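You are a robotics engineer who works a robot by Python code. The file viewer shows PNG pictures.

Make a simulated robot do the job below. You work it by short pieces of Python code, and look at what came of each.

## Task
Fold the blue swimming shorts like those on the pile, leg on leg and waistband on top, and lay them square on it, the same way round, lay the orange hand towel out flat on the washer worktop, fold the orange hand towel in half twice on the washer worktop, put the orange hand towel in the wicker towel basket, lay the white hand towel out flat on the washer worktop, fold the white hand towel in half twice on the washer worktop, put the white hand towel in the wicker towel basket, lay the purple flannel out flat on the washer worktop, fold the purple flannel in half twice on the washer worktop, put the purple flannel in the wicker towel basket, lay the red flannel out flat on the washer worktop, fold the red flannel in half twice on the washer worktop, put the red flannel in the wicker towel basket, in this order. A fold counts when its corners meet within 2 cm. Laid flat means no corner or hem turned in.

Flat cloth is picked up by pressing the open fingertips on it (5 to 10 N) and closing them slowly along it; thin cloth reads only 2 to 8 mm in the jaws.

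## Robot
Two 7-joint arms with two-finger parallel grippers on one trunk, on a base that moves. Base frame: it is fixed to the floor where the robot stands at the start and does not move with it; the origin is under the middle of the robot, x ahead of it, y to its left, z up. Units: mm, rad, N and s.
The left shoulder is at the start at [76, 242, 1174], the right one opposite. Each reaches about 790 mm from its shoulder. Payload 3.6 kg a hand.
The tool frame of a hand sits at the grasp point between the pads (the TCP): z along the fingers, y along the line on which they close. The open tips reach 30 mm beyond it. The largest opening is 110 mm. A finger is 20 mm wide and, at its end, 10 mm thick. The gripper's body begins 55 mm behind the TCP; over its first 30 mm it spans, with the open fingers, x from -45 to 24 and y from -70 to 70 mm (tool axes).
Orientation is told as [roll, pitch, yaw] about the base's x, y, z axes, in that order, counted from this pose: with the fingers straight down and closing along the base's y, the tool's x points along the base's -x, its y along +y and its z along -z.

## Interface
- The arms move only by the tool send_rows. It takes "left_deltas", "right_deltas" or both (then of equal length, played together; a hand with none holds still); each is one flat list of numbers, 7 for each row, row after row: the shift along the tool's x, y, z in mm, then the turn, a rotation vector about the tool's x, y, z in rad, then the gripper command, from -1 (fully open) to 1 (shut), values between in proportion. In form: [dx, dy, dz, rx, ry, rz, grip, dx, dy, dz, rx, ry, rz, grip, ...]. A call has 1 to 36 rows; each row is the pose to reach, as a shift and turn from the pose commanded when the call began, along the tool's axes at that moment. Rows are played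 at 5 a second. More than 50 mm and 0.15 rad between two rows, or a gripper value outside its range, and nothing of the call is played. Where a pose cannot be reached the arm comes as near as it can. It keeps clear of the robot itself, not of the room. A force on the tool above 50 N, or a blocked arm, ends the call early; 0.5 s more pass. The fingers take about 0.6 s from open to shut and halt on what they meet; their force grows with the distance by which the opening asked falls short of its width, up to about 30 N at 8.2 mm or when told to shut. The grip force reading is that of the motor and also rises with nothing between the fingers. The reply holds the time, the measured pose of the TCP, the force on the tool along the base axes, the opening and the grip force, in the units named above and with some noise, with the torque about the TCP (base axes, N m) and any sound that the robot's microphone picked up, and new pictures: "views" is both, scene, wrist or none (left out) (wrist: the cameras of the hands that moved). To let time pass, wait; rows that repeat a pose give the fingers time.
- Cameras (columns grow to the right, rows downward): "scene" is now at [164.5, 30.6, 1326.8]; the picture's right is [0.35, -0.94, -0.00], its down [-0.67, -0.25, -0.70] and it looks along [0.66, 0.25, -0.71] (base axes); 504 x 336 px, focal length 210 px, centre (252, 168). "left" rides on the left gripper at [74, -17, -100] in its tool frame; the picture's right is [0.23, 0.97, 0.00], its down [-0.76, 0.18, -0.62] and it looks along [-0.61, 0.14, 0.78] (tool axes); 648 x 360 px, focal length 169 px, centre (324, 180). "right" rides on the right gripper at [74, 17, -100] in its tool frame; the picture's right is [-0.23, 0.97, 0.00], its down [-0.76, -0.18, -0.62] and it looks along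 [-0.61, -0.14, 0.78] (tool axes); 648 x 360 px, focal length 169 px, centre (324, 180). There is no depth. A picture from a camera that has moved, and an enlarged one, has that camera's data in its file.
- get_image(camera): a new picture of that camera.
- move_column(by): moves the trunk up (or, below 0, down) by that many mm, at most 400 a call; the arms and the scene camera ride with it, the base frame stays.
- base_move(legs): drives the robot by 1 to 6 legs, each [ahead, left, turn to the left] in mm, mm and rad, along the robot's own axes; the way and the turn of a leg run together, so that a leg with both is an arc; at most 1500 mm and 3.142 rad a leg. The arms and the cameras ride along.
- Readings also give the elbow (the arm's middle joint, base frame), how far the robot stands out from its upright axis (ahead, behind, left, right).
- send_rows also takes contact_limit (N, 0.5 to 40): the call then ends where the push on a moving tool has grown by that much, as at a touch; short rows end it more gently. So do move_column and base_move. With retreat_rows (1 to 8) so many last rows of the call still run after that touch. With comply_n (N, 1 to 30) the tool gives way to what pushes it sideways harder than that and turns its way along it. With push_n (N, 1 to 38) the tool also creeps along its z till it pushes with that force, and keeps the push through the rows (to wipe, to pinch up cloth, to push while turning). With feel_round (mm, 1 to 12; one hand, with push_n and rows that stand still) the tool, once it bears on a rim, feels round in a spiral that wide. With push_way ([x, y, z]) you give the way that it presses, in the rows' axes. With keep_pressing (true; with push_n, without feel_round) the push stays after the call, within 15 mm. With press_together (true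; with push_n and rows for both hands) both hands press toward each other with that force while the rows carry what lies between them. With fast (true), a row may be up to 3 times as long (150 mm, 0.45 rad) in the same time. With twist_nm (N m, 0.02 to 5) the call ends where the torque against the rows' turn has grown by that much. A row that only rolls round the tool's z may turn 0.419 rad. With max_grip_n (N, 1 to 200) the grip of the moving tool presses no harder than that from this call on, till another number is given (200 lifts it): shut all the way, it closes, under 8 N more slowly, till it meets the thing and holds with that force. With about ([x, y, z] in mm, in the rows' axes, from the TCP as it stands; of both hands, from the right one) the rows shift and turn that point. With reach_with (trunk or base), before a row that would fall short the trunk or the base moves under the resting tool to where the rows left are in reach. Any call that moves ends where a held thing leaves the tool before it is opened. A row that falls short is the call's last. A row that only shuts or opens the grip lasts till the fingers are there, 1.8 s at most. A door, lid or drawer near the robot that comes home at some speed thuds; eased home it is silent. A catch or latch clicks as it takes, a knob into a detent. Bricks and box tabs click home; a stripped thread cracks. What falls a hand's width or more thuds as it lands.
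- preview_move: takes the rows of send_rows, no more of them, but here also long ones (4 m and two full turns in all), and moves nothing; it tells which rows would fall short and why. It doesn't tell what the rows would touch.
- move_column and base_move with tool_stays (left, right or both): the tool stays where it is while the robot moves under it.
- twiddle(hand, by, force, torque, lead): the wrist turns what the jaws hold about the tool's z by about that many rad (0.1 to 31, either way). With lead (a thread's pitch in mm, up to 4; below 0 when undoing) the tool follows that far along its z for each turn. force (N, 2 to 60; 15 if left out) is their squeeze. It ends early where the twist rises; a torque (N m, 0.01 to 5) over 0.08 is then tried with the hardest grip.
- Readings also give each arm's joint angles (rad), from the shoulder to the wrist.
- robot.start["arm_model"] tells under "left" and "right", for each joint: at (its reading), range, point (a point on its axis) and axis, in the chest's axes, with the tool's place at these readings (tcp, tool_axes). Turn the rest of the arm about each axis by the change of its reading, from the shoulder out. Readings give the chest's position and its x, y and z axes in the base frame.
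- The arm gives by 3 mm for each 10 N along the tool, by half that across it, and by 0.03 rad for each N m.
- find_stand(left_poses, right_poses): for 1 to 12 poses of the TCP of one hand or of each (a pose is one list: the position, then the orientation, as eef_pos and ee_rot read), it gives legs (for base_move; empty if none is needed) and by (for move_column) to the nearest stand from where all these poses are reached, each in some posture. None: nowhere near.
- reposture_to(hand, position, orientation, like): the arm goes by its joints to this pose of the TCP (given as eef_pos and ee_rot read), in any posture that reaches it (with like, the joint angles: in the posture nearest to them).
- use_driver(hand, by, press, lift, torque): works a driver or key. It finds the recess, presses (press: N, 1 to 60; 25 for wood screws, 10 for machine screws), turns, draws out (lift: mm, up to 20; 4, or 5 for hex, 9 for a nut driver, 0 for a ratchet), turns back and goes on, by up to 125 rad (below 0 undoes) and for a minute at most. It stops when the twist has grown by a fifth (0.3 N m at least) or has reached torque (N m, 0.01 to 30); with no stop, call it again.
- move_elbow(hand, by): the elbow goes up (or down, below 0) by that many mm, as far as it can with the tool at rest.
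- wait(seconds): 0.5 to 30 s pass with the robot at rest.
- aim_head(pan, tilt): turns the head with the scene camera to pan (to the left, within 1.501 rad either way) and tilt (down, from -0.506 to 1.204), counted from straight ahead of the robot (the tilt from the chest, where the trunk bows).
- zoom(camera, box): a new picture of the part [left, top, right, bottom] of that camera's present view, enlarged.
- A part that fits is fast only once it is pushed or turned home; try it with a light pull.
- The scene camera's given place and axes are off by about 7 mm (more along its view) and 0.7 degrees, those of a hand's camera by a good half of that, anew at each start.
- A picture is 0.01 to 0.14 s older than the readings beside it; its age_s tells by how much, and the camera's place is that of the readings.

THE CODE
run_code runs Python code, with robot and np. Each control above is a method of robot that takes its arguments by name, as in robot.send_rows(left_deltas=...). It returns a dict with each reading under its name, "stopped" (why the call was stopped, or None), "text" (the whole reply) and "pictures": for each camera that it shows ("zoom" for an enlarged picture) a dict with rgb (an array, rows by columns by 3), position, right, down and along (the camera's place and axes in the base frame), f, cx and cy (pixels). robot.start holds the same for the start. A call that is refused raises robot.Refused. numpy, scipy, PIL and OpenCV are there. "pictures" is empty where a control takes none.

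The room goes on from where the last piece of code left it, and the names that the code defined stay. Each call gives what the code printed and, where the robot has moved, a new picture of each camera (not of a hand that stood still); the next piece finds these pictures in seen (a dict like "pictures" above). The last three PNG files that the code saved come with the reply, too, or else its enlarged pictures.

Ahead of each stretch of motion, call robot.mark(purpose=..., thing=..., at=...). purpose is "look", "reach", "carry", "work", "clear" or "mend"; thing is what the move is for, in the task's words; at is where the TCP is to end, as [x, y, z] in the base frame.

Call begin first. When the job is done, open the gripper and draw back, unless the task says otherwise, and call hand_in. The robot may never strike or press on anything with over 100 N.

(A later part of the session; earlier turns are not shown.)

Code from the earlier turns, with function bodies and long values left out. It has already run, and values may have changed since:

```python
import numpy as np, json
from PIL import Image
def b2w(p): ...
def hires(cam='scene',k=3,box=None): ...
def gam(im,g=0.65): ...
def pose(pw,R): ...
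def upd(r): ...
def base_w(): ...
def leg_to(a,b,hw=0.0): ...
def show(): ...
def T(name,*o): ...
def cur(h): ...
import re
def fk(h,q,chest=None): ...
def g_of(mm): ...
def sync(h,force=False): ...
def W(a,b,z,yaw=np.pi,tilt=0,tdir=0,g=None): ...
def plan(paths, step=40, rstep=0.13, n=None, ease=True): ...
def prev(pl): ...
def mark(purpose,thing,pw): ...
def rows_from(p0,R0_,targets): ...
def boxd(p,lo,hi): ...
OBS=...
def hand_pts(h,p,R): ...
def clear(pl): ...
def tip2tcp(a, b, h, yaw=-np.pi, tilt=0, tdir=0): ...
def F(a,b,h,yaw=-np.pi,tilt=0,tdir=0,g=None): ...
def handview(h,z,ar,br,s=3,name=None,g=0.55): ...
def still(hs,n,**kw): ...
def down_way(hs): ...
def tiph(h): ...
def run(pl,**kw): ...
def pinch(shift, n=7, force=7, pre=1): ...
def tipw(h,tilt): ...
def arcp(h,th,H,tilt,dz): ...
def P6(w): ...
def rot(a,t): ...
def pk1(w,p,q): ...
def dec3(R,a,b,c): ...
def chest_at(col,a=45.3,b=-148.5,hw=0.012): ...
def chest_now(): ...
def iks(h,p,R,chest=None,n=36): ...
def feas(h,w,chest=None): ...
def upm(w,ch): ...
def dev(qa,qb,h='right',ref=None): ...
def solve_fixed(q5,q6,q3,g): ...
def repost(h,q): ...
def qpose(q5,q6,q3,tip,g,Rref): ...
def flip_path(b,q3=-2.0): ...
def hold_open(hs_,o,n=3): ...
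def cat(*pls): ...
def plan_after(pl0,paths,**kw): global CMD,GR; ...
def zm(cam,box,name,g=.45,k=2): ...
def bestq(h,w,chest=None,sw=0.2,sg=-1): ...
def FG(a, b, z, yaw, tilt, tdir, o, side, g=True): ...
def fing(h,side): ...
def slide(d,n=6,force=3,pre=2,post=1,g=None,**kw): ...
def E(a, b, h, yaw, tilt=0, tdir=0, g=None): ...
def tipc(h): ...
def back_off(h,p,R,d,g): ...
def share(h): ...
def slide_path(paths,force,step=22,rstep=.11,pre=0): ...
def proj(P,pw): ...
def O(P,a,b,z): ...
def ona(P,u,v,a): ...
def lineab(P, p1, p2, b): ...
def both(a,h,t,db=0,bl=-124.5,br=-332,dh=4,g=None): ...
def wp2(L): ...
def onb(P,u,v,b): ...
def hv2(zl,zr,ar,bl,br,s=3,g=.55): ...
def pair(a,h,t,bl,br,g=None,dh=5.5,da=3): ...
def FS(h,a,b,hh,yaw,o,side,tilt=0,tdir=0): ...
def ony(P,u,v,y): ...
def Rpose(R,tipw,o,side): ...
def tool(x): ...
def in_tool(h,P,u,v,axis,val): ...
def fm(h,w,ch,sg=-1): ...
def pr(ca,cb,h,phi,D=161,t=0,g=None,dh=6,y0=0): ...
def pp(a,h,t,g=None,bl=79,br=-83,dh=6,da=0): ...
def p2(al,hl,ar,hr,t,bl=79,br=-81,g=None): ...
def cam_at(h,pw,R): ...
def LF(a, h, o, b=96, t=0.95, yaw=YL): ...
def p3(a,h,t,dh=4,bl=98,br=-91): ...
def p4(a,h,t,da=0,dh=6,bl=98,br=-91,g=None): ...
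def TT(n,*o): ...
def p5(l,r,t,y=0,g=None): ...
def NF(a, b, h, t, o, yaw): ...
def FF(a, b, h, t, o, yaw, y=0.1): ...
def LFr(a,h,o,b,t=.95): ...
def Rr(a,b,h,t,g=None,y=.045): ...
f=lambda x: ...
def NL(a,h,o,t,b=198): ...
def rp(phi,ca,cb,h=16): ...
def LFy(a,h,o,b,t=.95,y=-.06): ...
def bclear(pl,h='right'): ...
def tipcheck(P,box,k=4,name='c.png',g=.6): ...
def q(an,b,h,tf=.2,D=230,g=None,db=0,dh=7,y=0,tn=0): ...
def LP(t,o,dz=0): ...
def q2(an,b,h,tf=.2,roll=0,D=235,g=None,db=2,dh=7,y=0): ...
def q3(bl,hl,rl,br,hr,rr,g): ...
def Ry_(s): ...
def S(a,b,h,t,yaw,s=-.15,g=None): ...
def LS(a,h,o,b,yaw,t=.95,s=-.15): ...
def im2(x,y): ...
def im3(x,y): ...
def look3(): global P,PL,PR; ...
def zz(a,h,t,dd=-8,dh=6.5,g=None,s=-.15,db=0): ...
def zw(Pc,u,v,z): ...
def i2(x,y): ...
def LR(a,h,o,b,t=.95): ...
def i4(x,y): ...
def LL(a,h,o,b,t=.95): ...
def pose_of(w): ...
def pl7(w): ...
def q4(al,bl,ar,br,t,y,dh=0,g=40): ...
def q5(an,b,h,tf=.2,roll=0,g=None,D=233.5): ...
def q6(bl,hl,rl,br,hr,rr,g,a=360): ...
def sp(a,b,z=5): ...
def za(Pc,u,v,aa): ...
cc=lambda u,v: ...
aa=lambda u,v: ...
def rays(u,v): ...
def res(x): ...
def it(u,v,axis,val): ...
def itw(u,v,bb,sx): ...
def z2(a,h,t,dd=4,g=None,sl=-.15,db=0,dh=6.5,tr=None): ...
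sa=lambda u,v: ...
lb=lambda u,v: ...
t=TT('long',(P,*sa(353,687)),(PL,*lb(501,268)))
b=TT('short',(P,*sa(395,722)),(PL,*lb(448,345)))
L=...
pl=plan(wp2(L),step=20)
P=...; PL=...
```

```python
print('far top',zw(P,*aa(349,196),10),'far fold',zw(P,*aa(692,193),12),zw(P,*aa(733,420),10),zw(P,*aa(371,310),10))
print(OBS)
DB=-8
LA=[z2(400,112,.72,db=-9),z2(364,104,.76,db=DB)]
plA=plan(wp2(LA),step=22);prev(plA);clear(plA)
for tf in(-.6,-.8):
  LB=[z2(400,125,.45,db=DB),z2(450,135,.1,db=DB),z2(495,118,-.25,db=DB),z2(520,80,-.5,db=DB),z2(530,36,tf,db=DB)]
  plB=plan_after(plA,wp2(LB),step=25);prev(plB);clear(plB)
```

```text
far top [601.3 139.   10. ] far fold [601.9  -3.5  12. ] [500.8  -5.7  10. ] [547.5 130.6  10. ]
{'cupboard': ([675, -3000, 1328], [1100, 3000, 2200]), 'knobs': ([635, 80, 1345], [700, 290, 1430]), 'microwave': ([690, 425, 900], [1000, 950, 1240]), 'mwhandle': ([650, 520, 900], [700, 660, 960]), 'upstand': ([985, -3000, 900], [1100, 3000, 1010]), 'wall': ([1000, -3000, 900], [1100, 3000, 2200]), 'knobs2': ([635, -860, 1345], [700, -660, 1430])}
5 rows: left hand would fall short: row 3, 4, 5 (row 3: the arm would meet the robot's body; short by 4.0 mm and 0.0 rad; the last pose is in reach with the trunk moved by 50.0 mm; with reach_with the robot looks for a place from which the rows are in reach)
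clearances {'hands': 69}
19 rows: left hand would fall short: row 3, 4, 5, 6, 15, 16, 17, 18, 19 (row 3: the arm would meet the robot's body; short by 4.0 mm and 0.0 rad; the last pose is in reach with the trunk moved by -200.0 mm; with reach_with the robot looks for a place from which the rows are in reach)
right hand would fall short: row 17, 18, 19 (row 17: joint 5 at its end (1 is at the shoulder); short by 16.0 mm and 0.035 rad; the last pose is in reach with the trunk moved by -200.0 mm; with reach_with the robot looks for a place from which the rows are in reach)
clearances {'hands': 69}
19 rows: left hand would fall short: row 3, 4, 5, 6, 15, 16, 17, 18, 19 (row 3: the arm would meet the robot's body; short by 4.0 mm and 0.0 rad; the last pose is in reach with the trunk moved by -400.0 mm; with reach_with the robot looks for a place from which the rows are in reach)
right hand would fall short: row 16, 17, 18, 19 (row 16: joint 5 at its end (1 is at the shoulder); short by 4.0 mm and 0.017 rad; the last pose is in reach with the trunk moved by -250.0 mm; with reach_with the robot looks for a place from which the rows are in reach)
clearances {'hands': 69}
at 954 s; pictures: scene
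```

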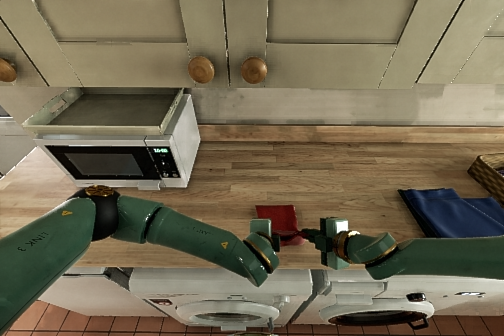

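```python
for h in('left','right'):
    m=robot.start['arm_model'][h]
    js=m['joints'] if isinstance(m,dict) and 'joints' in m else m
    try: print(h,[j['range'] for j in js])
    except Exception as e: print(m)
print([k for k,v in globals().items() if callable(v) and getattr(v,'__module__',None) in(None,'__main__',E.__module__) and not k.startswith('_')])
for LA in([z2(400,100,.66,db=-9),z2(368,85,.62,db=DB)],[z2(405,85,.76,db=-9),z2(350,50,.85,db=DB)],[z2(400,112,.6,db=-9),z2(364,104,.5,db=DB)]):
    plA=plan(wp2(LA),step=22);prev(plA)
for tf in(-.25,-.35,-.45):
  LB=[z2(400,125,.4,db=DB),z2(450,135,.15,db=DB),z2(495,112,-.08,db=DB),z2(520,70,tf*.8,db=DB),z2(530,34,tf,db=DB)]
  plB=plan_after(plA,wp2(LB),step=25);prev(plB)
```

```text
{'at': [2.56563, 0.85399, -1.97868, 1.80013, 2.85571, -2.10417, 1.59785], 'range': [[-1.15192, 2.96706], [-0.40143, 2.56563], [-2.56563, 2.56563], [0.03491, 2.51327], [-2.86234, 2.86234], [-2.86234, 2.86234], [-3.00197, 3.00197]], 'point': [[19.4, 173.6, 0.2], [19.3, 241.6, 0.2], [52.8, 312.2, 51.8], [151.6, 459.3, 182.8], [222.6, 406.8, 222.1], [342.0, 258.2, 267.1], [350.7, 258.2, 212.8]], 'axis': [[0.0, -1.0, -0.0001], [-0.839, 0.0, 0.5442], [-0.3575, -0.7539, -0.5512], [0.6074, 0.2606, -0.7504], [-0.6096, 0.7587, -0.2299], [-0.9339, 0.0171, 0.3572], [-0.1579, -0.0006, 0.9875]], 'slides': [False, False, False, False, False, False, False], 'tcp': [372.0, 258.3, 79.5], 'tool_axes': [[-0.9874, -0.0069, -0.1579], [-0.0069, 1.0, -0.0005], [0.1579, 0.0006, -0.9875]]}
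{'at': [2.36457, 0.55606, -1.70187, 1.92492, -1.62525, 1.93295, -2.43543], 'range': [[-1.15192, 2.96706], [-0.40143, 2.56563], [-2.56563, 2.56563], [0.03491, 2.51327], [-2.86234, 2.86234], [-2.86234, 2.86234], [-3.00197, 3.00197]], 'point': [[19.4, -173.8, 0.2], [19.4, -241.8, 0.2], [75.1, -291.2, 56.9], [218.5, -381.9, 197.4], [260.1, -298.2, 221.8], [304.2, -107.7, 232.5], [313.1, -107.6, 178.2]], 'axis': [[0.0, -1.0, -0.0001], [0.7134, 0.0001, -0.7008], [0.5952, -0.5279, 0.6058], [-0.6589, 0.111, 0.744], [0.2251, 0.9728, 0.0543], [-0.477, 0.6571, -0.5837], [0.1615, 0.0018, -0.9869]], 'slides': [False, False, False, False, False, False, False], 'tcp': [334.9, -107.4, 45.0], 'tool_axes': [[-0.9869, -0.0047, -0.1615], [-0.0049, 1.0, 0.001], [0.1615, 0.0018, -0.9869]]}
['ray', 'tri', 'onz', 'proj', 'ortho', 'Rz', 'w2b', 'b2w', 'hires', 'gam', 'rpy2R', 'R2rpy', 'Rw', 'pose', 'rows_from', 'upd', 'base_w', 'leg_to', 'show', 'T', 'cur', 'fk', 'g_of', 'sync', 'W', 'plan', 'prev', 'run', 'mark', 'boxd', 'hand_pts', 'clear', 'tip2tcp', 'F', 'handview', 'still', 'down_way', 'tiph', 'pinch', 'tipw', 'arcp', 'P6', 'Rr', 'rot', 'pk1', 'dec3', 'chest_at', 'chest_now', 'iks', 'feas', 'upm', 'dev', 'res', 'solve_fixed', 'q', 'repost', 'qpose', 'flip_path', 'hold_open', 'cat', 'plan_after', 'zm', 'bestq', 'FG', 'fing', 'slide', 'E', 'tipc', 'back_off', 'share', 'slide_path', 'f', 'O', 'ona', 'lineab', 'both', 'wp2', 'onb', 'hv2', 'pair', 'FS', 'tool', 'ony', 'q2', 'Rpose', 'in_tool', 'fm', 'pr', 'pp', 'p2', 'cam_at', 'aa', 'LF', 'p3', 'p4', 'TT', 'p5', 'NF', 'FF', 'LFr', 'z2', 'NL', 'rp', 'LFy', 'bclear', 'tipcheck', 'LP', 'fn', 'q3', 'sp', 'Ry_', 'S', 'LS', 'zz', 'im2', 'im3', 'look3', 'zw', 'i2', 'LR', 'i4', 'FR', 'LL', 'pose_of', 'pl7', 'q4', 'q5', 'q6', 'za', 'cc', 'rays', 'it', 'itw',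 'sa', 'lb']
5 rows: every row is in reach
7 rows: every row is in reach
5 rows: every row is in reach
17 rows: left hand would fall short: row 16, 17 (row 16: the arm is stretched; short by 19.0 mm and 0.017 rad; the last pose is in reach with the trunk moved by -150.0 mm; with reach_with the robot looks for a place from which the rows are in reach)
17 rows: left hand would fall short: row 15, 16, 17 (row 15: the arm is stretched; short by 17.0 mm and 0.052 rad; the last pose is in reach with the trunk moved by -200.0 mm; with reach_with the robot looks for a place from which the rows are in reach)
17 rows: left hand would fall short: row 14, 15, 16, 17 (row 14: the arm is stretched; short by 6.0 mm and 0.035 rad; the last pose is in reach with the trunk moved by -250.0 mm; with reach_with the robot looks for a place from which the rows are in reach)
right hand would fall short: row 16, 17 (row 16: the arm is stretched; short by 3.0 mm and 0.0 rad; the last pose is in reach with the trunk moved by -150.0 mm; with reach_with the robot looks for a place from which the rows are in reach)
at 954 s; pictures: scene
```

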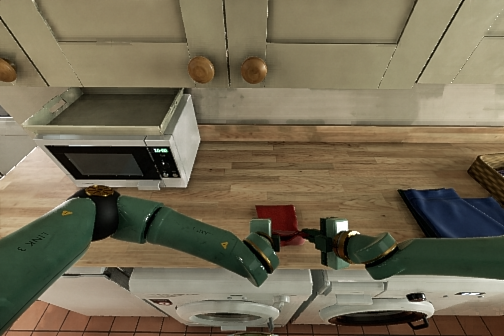

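```python
def sh(L,d):
    out=[]
    for l,r in L:
        l=dict(l);r=dict(r);l['p']=l['p']+d;r['p']=r['p']+d;out.append((l,r))
    return out
def pathB(tf,ae=530):
    return [z2(400,100,.66,db=-9),z2(368,85,.62,db=DB),z2(400,122,.4,db=DB),z2(450,135,.15,db=DB),z2(495,112,tf*.4,db=DB),z2(ae-8,70,tf*.8,db=DB),z2(ae,30,tf,db=DB),z2(ae+30,55,tf,db=DB)]
import io,contextlib
for d in([0,60,0],[0,100,0],[0,0,120],[0,0,200],[0,90,100],[0,90,170]):
  for tf in(-.35,-.55,-.75):
    L=sh(pathB(tf),np.array(d,float))
    pl=plan(wp2(L),step=32)
    b=io.StringIO()
    with contextlib.redirect_stdout(b): prev(pl)
    print(d,tf,re.sub(r'; the last pose[^\n]*','',b.getvalue()).strip().replace('\n',' | '))
```

```text
[0, 60, 0] -0.35 15 rows: left hand would fall short: row 12, 13, 14, 15 (row 12: the arm is stretched; short by 4.0 mm and 0.0 rad | right hand would fall short: row 14, 15 (row 14: the arm is stretched; short by 18.0 mm and 0.0 rad
[0, 60, 0] -0.55 16 rows: left hand would fall short: row 13, 14, 15, 16 (row 13: the arm is stretched; short by 35.0 mm and 0.105 rad | right hand would fall short: row 13, 14, 15, 16 (row 13: the arm is stretched; short by 10.0 mm and 0.035 rad
[0, 60, 0] -0.75 17 rows: left hand would fall short: row 13, 14, 15, 16, 17 (row 13: the arm is stretched; short by 22.0 mm and 0.105 rad | right hand would fall short: row 13, 14, 15, 16, 17 (row 13: the arm is stretched; short by 4.0 mm and 0.017 rad
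[0, 100, 0] -0.35 16 rows: left hand would fall short: row 14, 15, 16 (row 14: the arm is stretched; short by 16.0 mm and 0.035 rad | right hand would fall short: row 14, 15, 16 (row 14: the arm is stretched; short by 4.0 mm and 0.0 rad
[0, 100, 0] -0.55 17 rows: left hand would fall short: row 14, 15, 16, 17 (row 14: the arm is stretched; short by 26.0 mm and 0.07 rad | right hand would fall short: row 14, 15, 16, 17 (row 14: the arm is stretched; short by 15.0 mm and 0.035 rad
[0, 100, 0] -0.75 18 rows: left hand would fall short: row 14, 15, 16, 17, 18 (row 14: the arm is stretched; short by 14.0 mm and 0.07 rad | right hand would fall short: row 14, 15, 16, 17, 18 (row 14: the arm is stretched; short by 5.0 mm and 0.017 rad
[0, 0, 120] -0.35 17 rows: left hand would fall short: row 5, 7, 15, 16, 17 (row 5: the arm would meet the robot's body; short by 31.0 mm and 0.035 rad | right hand would fall short: row 5, 6 (row 5: joint 4 at its end (1 is at the shoulder); short by 22.0 mm and 0.017 rad; another posture of the arm reaches the last pose; with reach_with the robot looks for a place from which the rows are in reach)
[0, 0, 120] -0.55 17 rows: left hand would fall short: row 5, 14, 15, 16, 17 (row 5: the arm would meet the robot's body; short by 35.0 mm and 0.035 rad | right hand would fall short: row 5, 6, 17 (row 5: joint 4 at its end (1 is at the shoulder); short by 30.0 mm and 0.035 rad
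[0, 0, 120] -0.75 19 rows: left hand would fall short: row 5, 7, 15, 16, 17, 18, 19 (row 5: the arm would meet the robot's body; short by 31.0 mm and 0.035 rad; no clear posture reaches the last pose from here; it does with the base 100.0 mm ahead and 0.0 to the left and the trunk moved by -300.0; with reach_with the robot looks for a place from which the rows are in reach) | right hand would fall short: row 5, 6, 17, 18, 19 (row 5: joint 4 at its end (1 is at the shoulder); short by 24.0 mm and 0.017 rad
[0, 0, 200] -0.35 21 rows: left hand would fall short: row 8, 21 (row 8: the arm would meet the robot's body; short by 13.0 mm and 0.017 rad | right hand would fall short: row 5, 6, 7, 8, 9, 10 (row 5: joint 4 at its end (1 is at the shoulder); short by 18.0 mm and 0.0 rad; another posture of the arm reaches the last pose; with reach_with the robot looks for a place from which the rows are in reach)
[0, 0, 200] -0.55 22 rows: left hand would fall short: row 8, 9, 19, 20, 21, 22 (row 8: the arm would meet the robot's body; short by 9.0 mm and 0.0 rad; no clear posture reaches the last pose from here; it does with the base 100.0 mm ahead and 0.0 to the left; it does with the tool turned by [-0.157, -0.436, 0.244] rad about the base axes; with reach_with the robot looks for a place from which the rows are in reach) | right hand would fall short: row 5, 6, 7, 8, 9, 10 (row 5: joint 4 at its end (1 is at the shoulder); short by 17.0 mm and 0.0 rad; another posture of the arm reaches the last pose; with reach_with the robot looks for a place from which the rows are in reach)
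[0, 0, 200] -0.75 23 rows: left hand would fall short: row 8, 19, 20, 21, 22, 23 (row 8: the arm would meet the robot's body; short by 15.0 mm and 0.017 rad; no clear posture reaches the last pose from here; it does with the base 100.0 mm ahead and 0.0 to the left and the trunk moved by -300.0; with reach_with the robot looks for a place from which the rows are in reach) | right hand would fall short: row 5, 6, 7, 8, 9, 10, 21, 22, 23 (row 5: joint 4 at its end (1 is at the shoulder); short by 19.0 mm and 0.0 rad
[0, 90, 100] -0.35 17 rows: every row is in reach
[0, 90, 100] -0.55 18 rows: left hand would fall short: row 16, 17, 18 (row 16: the arm is stretched; short by 17.0 mm and 0.052 rad | right hand would fall short: row 17, 18 (row 17: the arm is stretched; short by 20.0 mm and 0.0 rad
[0, 90, 100] -0.75 19 rows: left hand would fall short: row 16, 17, 18, 19 (row 16: the arm is stretched; short by 27.0 mm and 0.087 rad | right hand would fall short: row 16, 17, 18, 19 (row 16: the arm is stretched; short by 6.0 mm and 0.017 rad
[0, 90, 170] -0.35 20 rows: right hand would fall short: row 7, 8, 9 (row 7: joint 4 at its end (1 is at the shoulder); short by 14.0 mm and 0.0 rad; another posture of the arm reaches the last pose; with reach_with the robot looks for a place from which the rows are in reach)
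[0, 90, 170] -0.55 21 rows: left hand would fall short: row 19, 20, 21 (row 19: the arm is stretched; short by 3.0 mm and 0.017 rad | right hand would fall short: row 7, 8, 9 (row 7: joint 4 at its end (1 is at the shoulder); short by 12.0 mm and 0.0 rad; another posture of the arm reaches the last pose; with reach_with the robot looks for a place from which the rows are in reach)
[0, 90, 170] -0.75 23 rows: left hand would fall short: row 20, 21, 22, 23 (row 20: the arm is stretched; short by 22.0 mm and 0.07 rad; no clear posture reaches the last pose from here; it does with the base 100.0 mm ahead and 0.0 to the left and the trunk moved by -150.0; with reach_with the robot looks for a place from which the rows are in reach) | right hand would fall short: row 7, 8, 9, 21, 22, 23 (row 7: joint 4 at its end (1 is at the shoulder); short by 9.0 mm and 0.0 rad
at 954 s; pictures: scene
```

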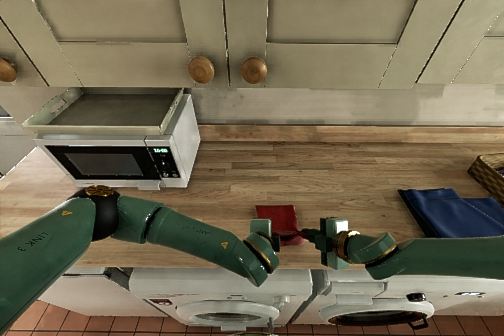

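```python
L=[z2(424,150,.6,db=-12),z2(421,210,.51,db=-20),z2(417,255,.46,db=-30),z2(415,280,.45,db=-34)]
pl=plan(wp2(L),step=22)
if prev(pl) and clear(pl):
    mark('mend','red flannel',L[-1][0]['p'])
    run(pl);show();print(tipc('left'),tipc('right'))
    PL=hires('left',2);gam(PL['rgb'][0:400,350:850],.5).resize((1250,1000),Image.BICUBIC).save('b.png')
    PR=hires('right',2);gam(PR['rgb'][0:400,450:950],.5).resize((1250,1000),Image.BICUBIC).save('c.png')
    P=hires('scene',3);gam(P['rgb'][400:950,580:1080],.55).resize((1000,1100),Image.BICUBIC).save('a.png')
```

```text
10 rows: every row is in reach
clearances {'hands': 69}
t 956.2 stopped None base [4.69850e+01 1.49909e+02 1.00000e-03] chest [  56.  150. 1426.] pitch 0.018 travel [-539.0, 224.0]
left [ 403.2   95.1 1211.6] z [ 0.43 -0.15 -0.89] y [ 0.9  -0.    0.44] F [ 0.4 -1.4 -0.1] open 4.8 gf 29.9 elb [ 384.  406. 1376.] q [1.433, 0.14, -1.59, 2.032, 1.569, -1.937, 0.901]
right [ 402.6  -36.7 1219.5] z [ 0.39  0.46 -0.8 ] y [-0.9  -0.   -0.44] F [0.6 0.9 0.3] open 4.5 gf 30.2 elb [ 205. -377. 1436.] q [1.766, 1.234, -1.998, 2.45, 1.335, -0.902, -0.065]
[416.1  90.5 276.9] [414.3 -23.  287.5]
at 959 s; pictures: scene, right, left, b.png, c.png, a.png
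```

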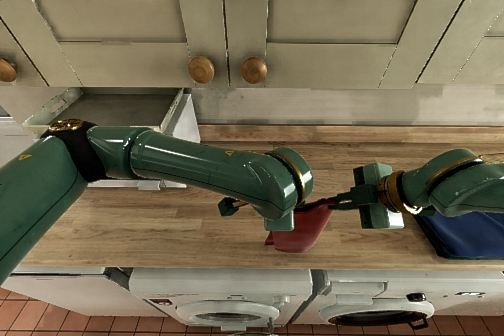

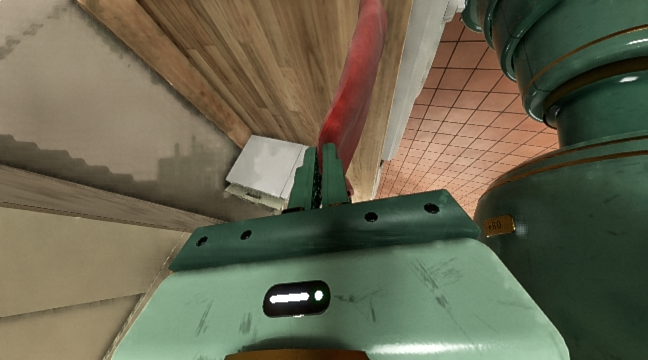

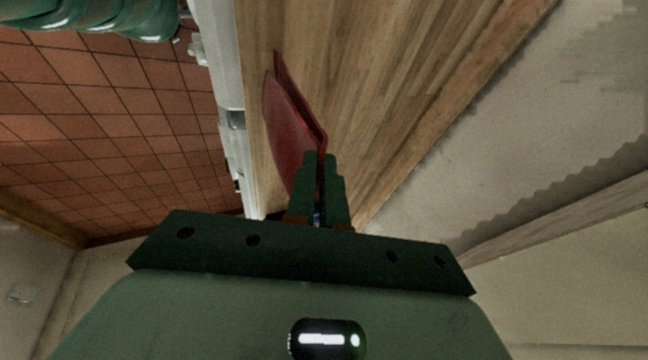

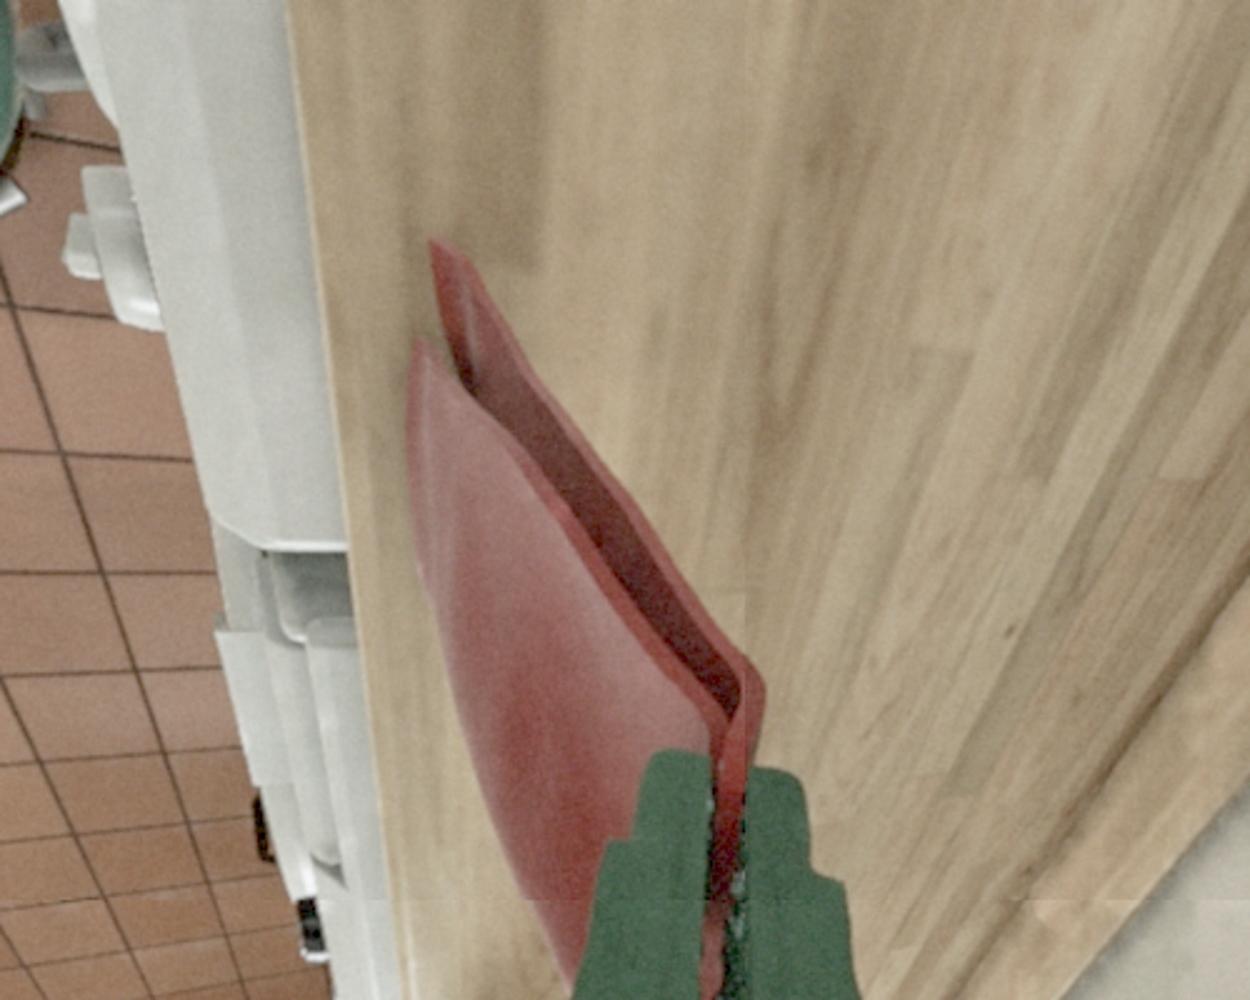

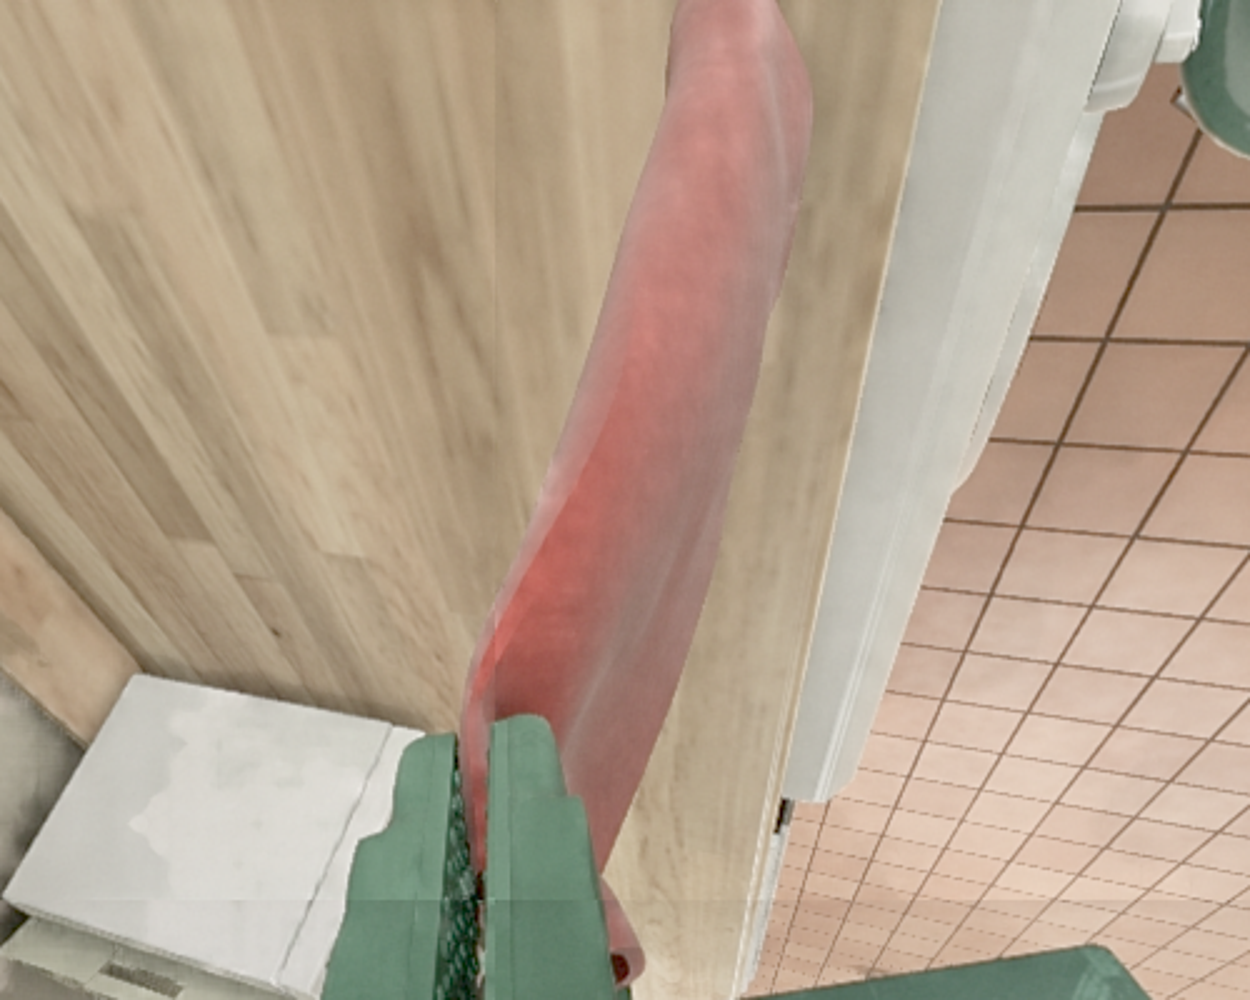

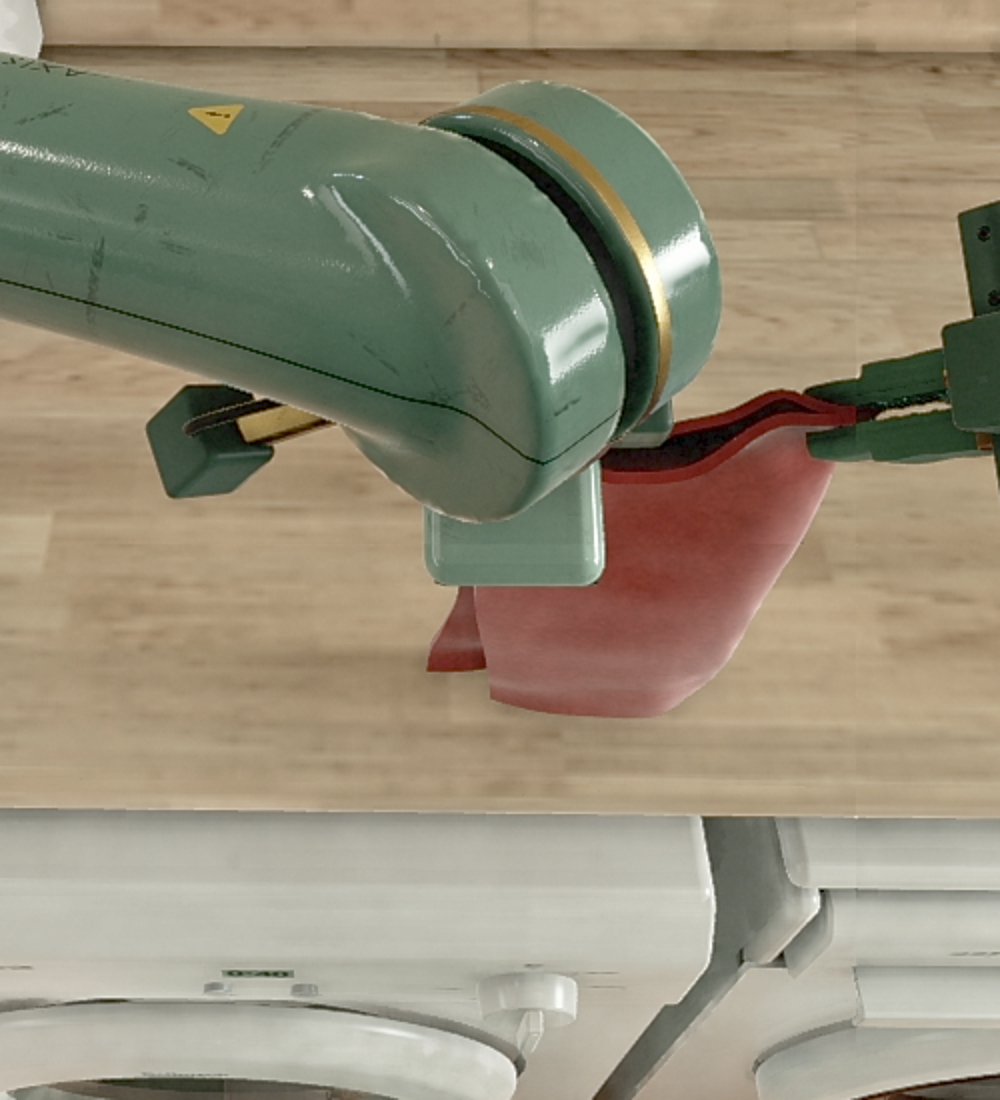

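```python
def pv(pl):
    b=io.StringIO()
    with contextlib.redirect_stdout(b): ok=prev(pl);clear(pl)
    print(re.sub(r'; (the last pose|with reach)[^\n]*','',b.getvalue()).strip().replace('\n',' | '));return ok
def F2(DB,tf,ae=513):
    L0=[z2(490,284,.46,db=(DB-12)/2),z2(573,282,.48,db=DB+22)]
    L1=[z2(567,268,.48,db=DB+22),z2(549,254,.49,db=DB+16),z2(524,236,.5,db=DB+7),z2(490,203,.52,db=DB),z2(448,160,.54,db=DB-2),z2(400,116,.55,db=DB),z2(352,98,.55,db=DB)]
    L2=[z2(390,122,.4,db=DB),z2(440,132,.22,db=DB),z2(483,110,.05,db=DB),z2(ae-6,65,tf*.8,db=DB),z2(ae,24,tf,db=DB)]
    return L0,L1,L2
for DB in(20,40):
  for tf in(-.1,-.2,-.3):
    L0,L1,L2=F2(DB,tf)
    pl=plan(wp2(L0+L1+L2),step=30);print(DB,tf,end=' ');pv(pl)
```

```text
20 -0.1 26 rows: every row is in reach | clearances {('left', 'knobs'): 47, 'hands': 69}
20 -0.2 26 rows: every row is in reach | clearances {('left', 'knobs'): 47, 'hands': 69}
20 -0.3 27 rows: left hand would fall short: row 26, 27 (row 26: the arm is stretched; short by 6.0 mm and 0.017 rad | clearances {('left', 'knobs'): 48, 'hands': 69}
40 -0.1 26 rows: every row is in reach | clearances {('left', 'knobs'): 50, ('right', 'knobs'): 59, 'hands': 69}
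40 -0.2 26 rows: every row is in reach | clearances {('left', 'knobs'): 49, ('right', 'knobs'): 59, 'hands': 69}
40 -0.3 27 rows: left hand would fall short: row 27 (row 27: the arm is stretched; short by 8.0 mm and 0.017 rad | clearances {('left', 'knobs'): 49, ('right', 'knobs'): 59, 'hands': 69}
at 959 s; pictures: scene
```

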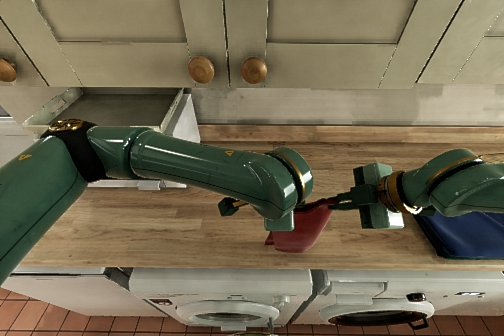

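```python
DB=38
L0,L1,L2=F2(DB,-.2)
pl=plan(wp2(L0),step=20)
if pv(pl):
    mark('mend','red flannel',L0[-1][0]['p'])
    run(pl);show();print(tipc('left'),tipc('right'))
    PL=hires('left',2);gam(PL['rgb'][0:400,350:850],.5).resize((1250,1000),Image.BICUBIC).save('b.png')
    P=hires('scene',3);gam(P['rgb'][250:800,520:1020],.55).resize((1000,1100),Image.BICUBIC).save('a.png')
```

```text
11 rows: every row is in reach | clearances {('left', 'knobs'): 45, ('right', 'knobs'): 55, 'hands': 69}
t 961.8 stopped None base [4.69850e+01 1.49909e+02 1.00000e-03] chest [  56.  150. 1428.] pitch 0.017 travel [-539.0, 224.0]
left [ 561.4  189.2 1212.8] z [ 0.45 -0.15 -0.88] y [ 0.89 -0.    0.46] F [ 0.5 -0.6  0. ] open 4.8 gf 29.8 elb [ 366.  486. 1362.] q [1.349, 0.394, -1.421, 1.705, 1.44, -1.639, 0.188]
right [ 560.    56.5 1221.9] z [ 0.42  0.46 -0.79] y [-0.88  0.   -0.47] F [0.6 0.  0.5] open 4.5 gf 29.5 elb [ 334. -267. 1452.] q [1.719, 0.682, -1.925, 1.826, 1.511, -0.766, -0.195]
[575.1 184.7 278.5] [572.5  70.3 290.3]
at 963 s; pictures: scene, right, left, b.png, a.png
```

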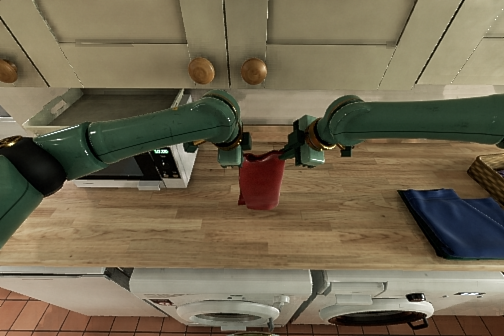

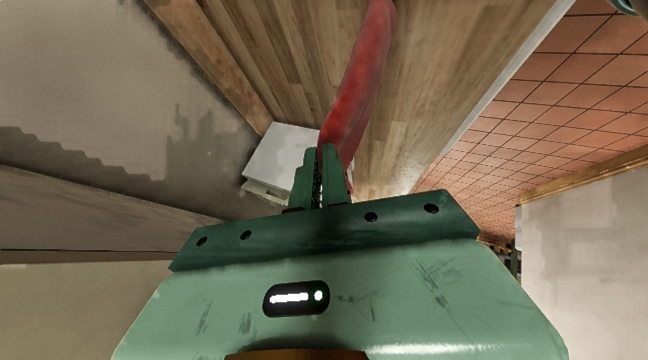

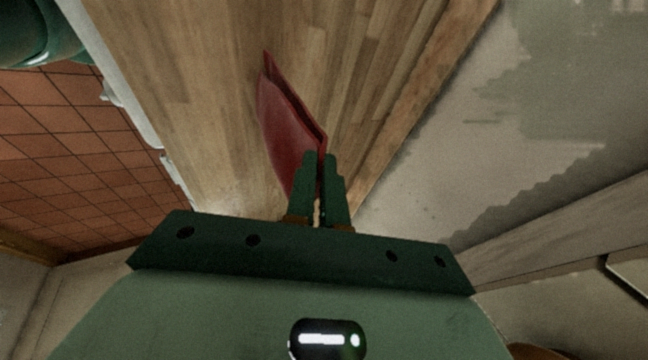

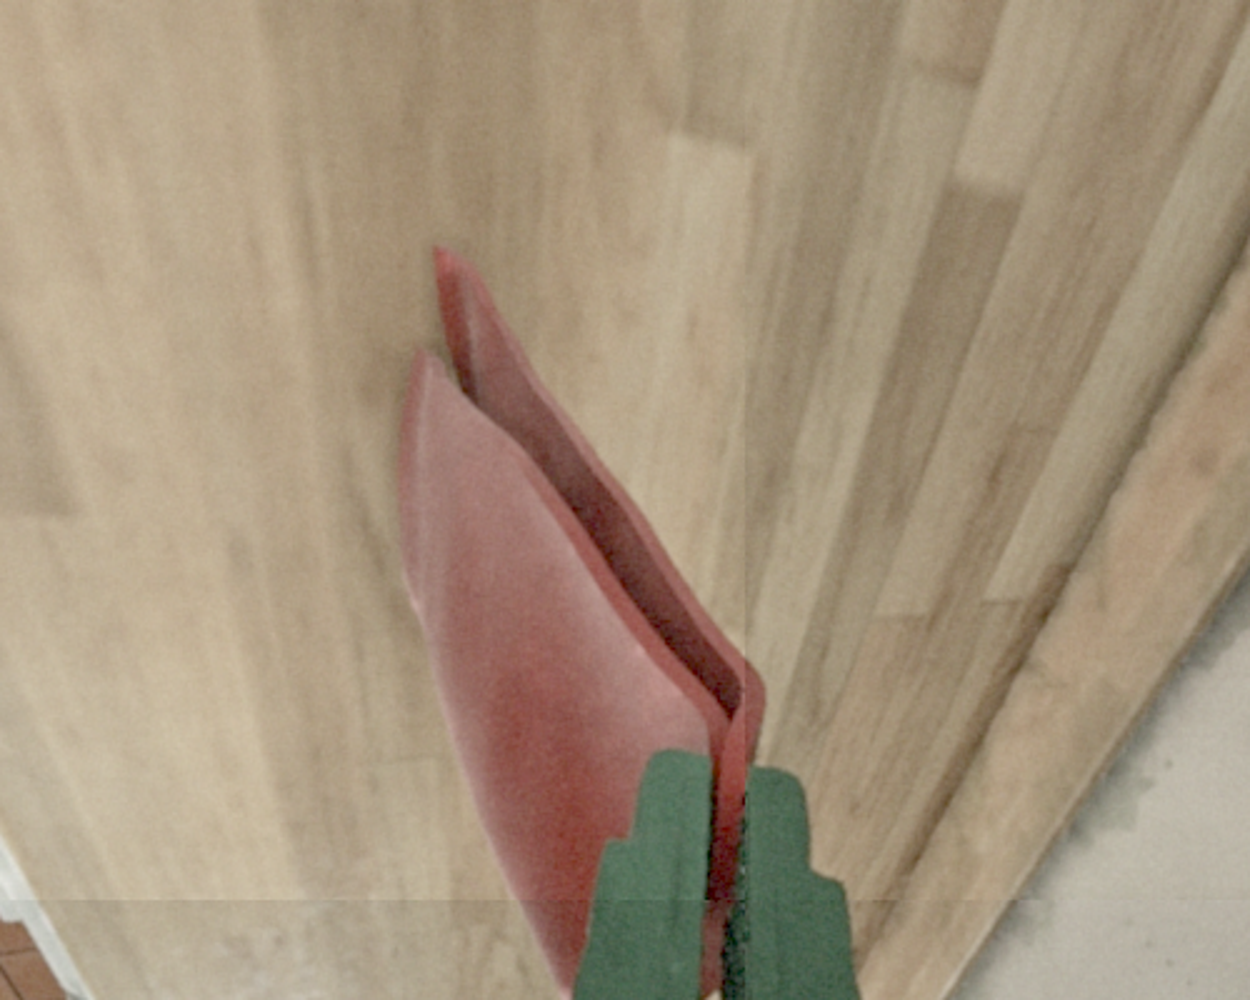

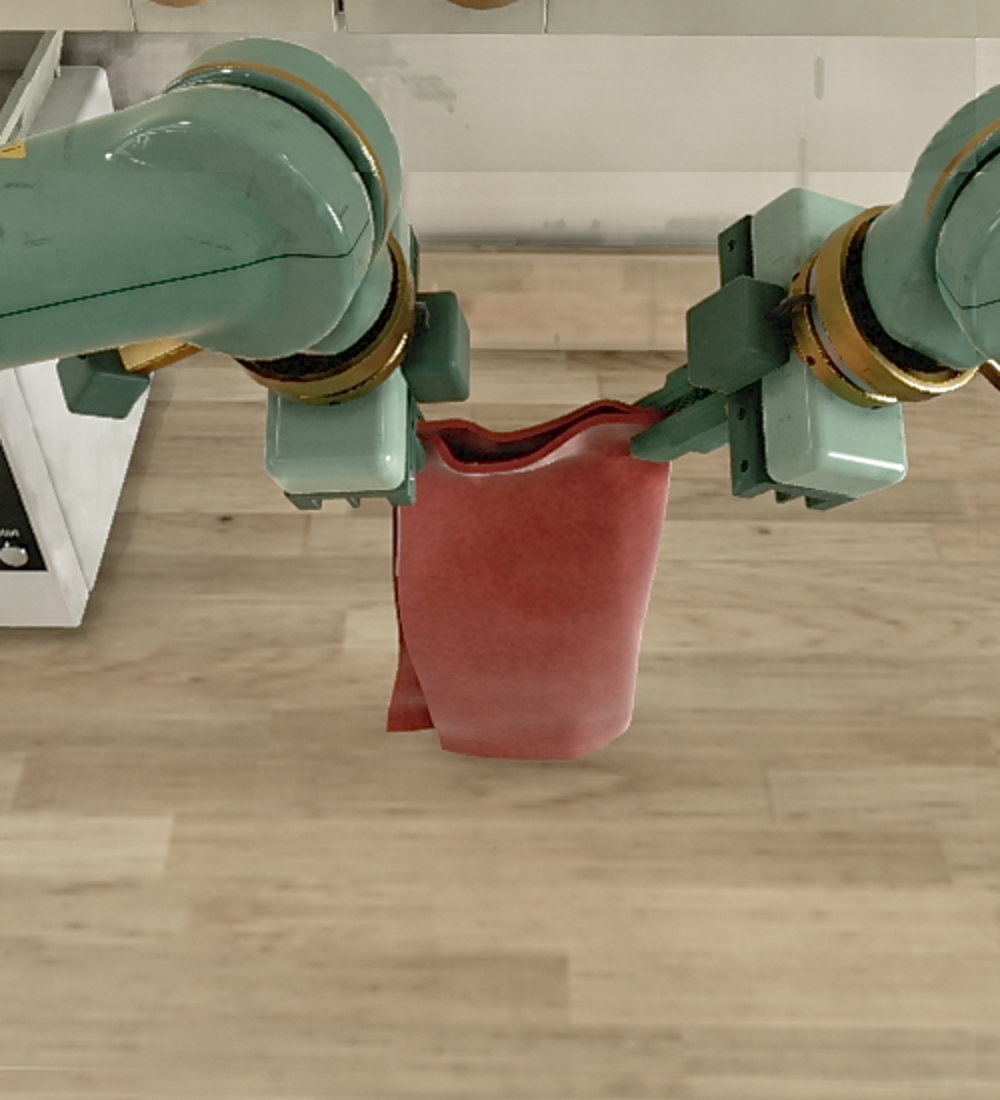

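```python
L1=[z2(567,267,.48,db=DB+22),z2(549,253,.49,db=DB+15),z2(524,235,.5,db=DB+5),z2(490,202,.52,db=DB-3),z2(450,160,.54,db=DB-4),z2(405,116,.55,db=DB-2),z2(358,100,.55,db=DB)]
pl=plan(wp2(L1),step=20)
if pv(pl):
    mark('mend','red flannel',L1[-1][0]['p'])
    run(pl);show();print(tipc('left'),tipc('right'))
    PL=hires('left',2);gam(PL['rgb'][0:400,450:950],.5).resize((1250,1000),Image.BICUBIC).save('b.png')
    PR=hires('right',2);gam(PR['rgb'][0:400,350:850],.5).resize((1250,1000),Image.BICUBIC).save('c.png')
    P=hires('scene',3);gam(P['rgb'][550:950,600:950],.55).resize((1050,1200),Image.BICUBIC).save('a.png')
```

```text
17 rows: every row is in reach | clearances {('left', 'knobs'): 53, 'hands': 69}
t 966.8 stopped None base [4.69850e+01 1.49909e+02 1.00000e-03] chest [  56.  150. 1425.] pitch 0.018 travel [-539.0, 224.0]
left [ 343.5  167.2 1030.7] z [ 0.51 -0.15 -0.85] y [ 0.86 -0.    0.51] F [ 0.3 -0.5  0.2] open 4.8 gf 29.8 elb [ 297.  480. 1222.] q [0.869, 0.375, -1.787, 2.103, 0.773, -1.838, 0.805]
right [ 343.2   35.4 1038.7] z [ 0.47  0.45 -0.76] y [-0.85  0.   -0.52] F [0.8 0.4 0.6] open 4.5 gf 30.2 elb [ 243. -320. 1289.] q [0.949, 0.906, -1.906, 2.285, 0.279, -1.019, 0.504]
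[358.7 162.6  97.3] [357.2  49.  107.9]
at 967 s; pictures: scene, right, left, b.png, c.png, a.png
```

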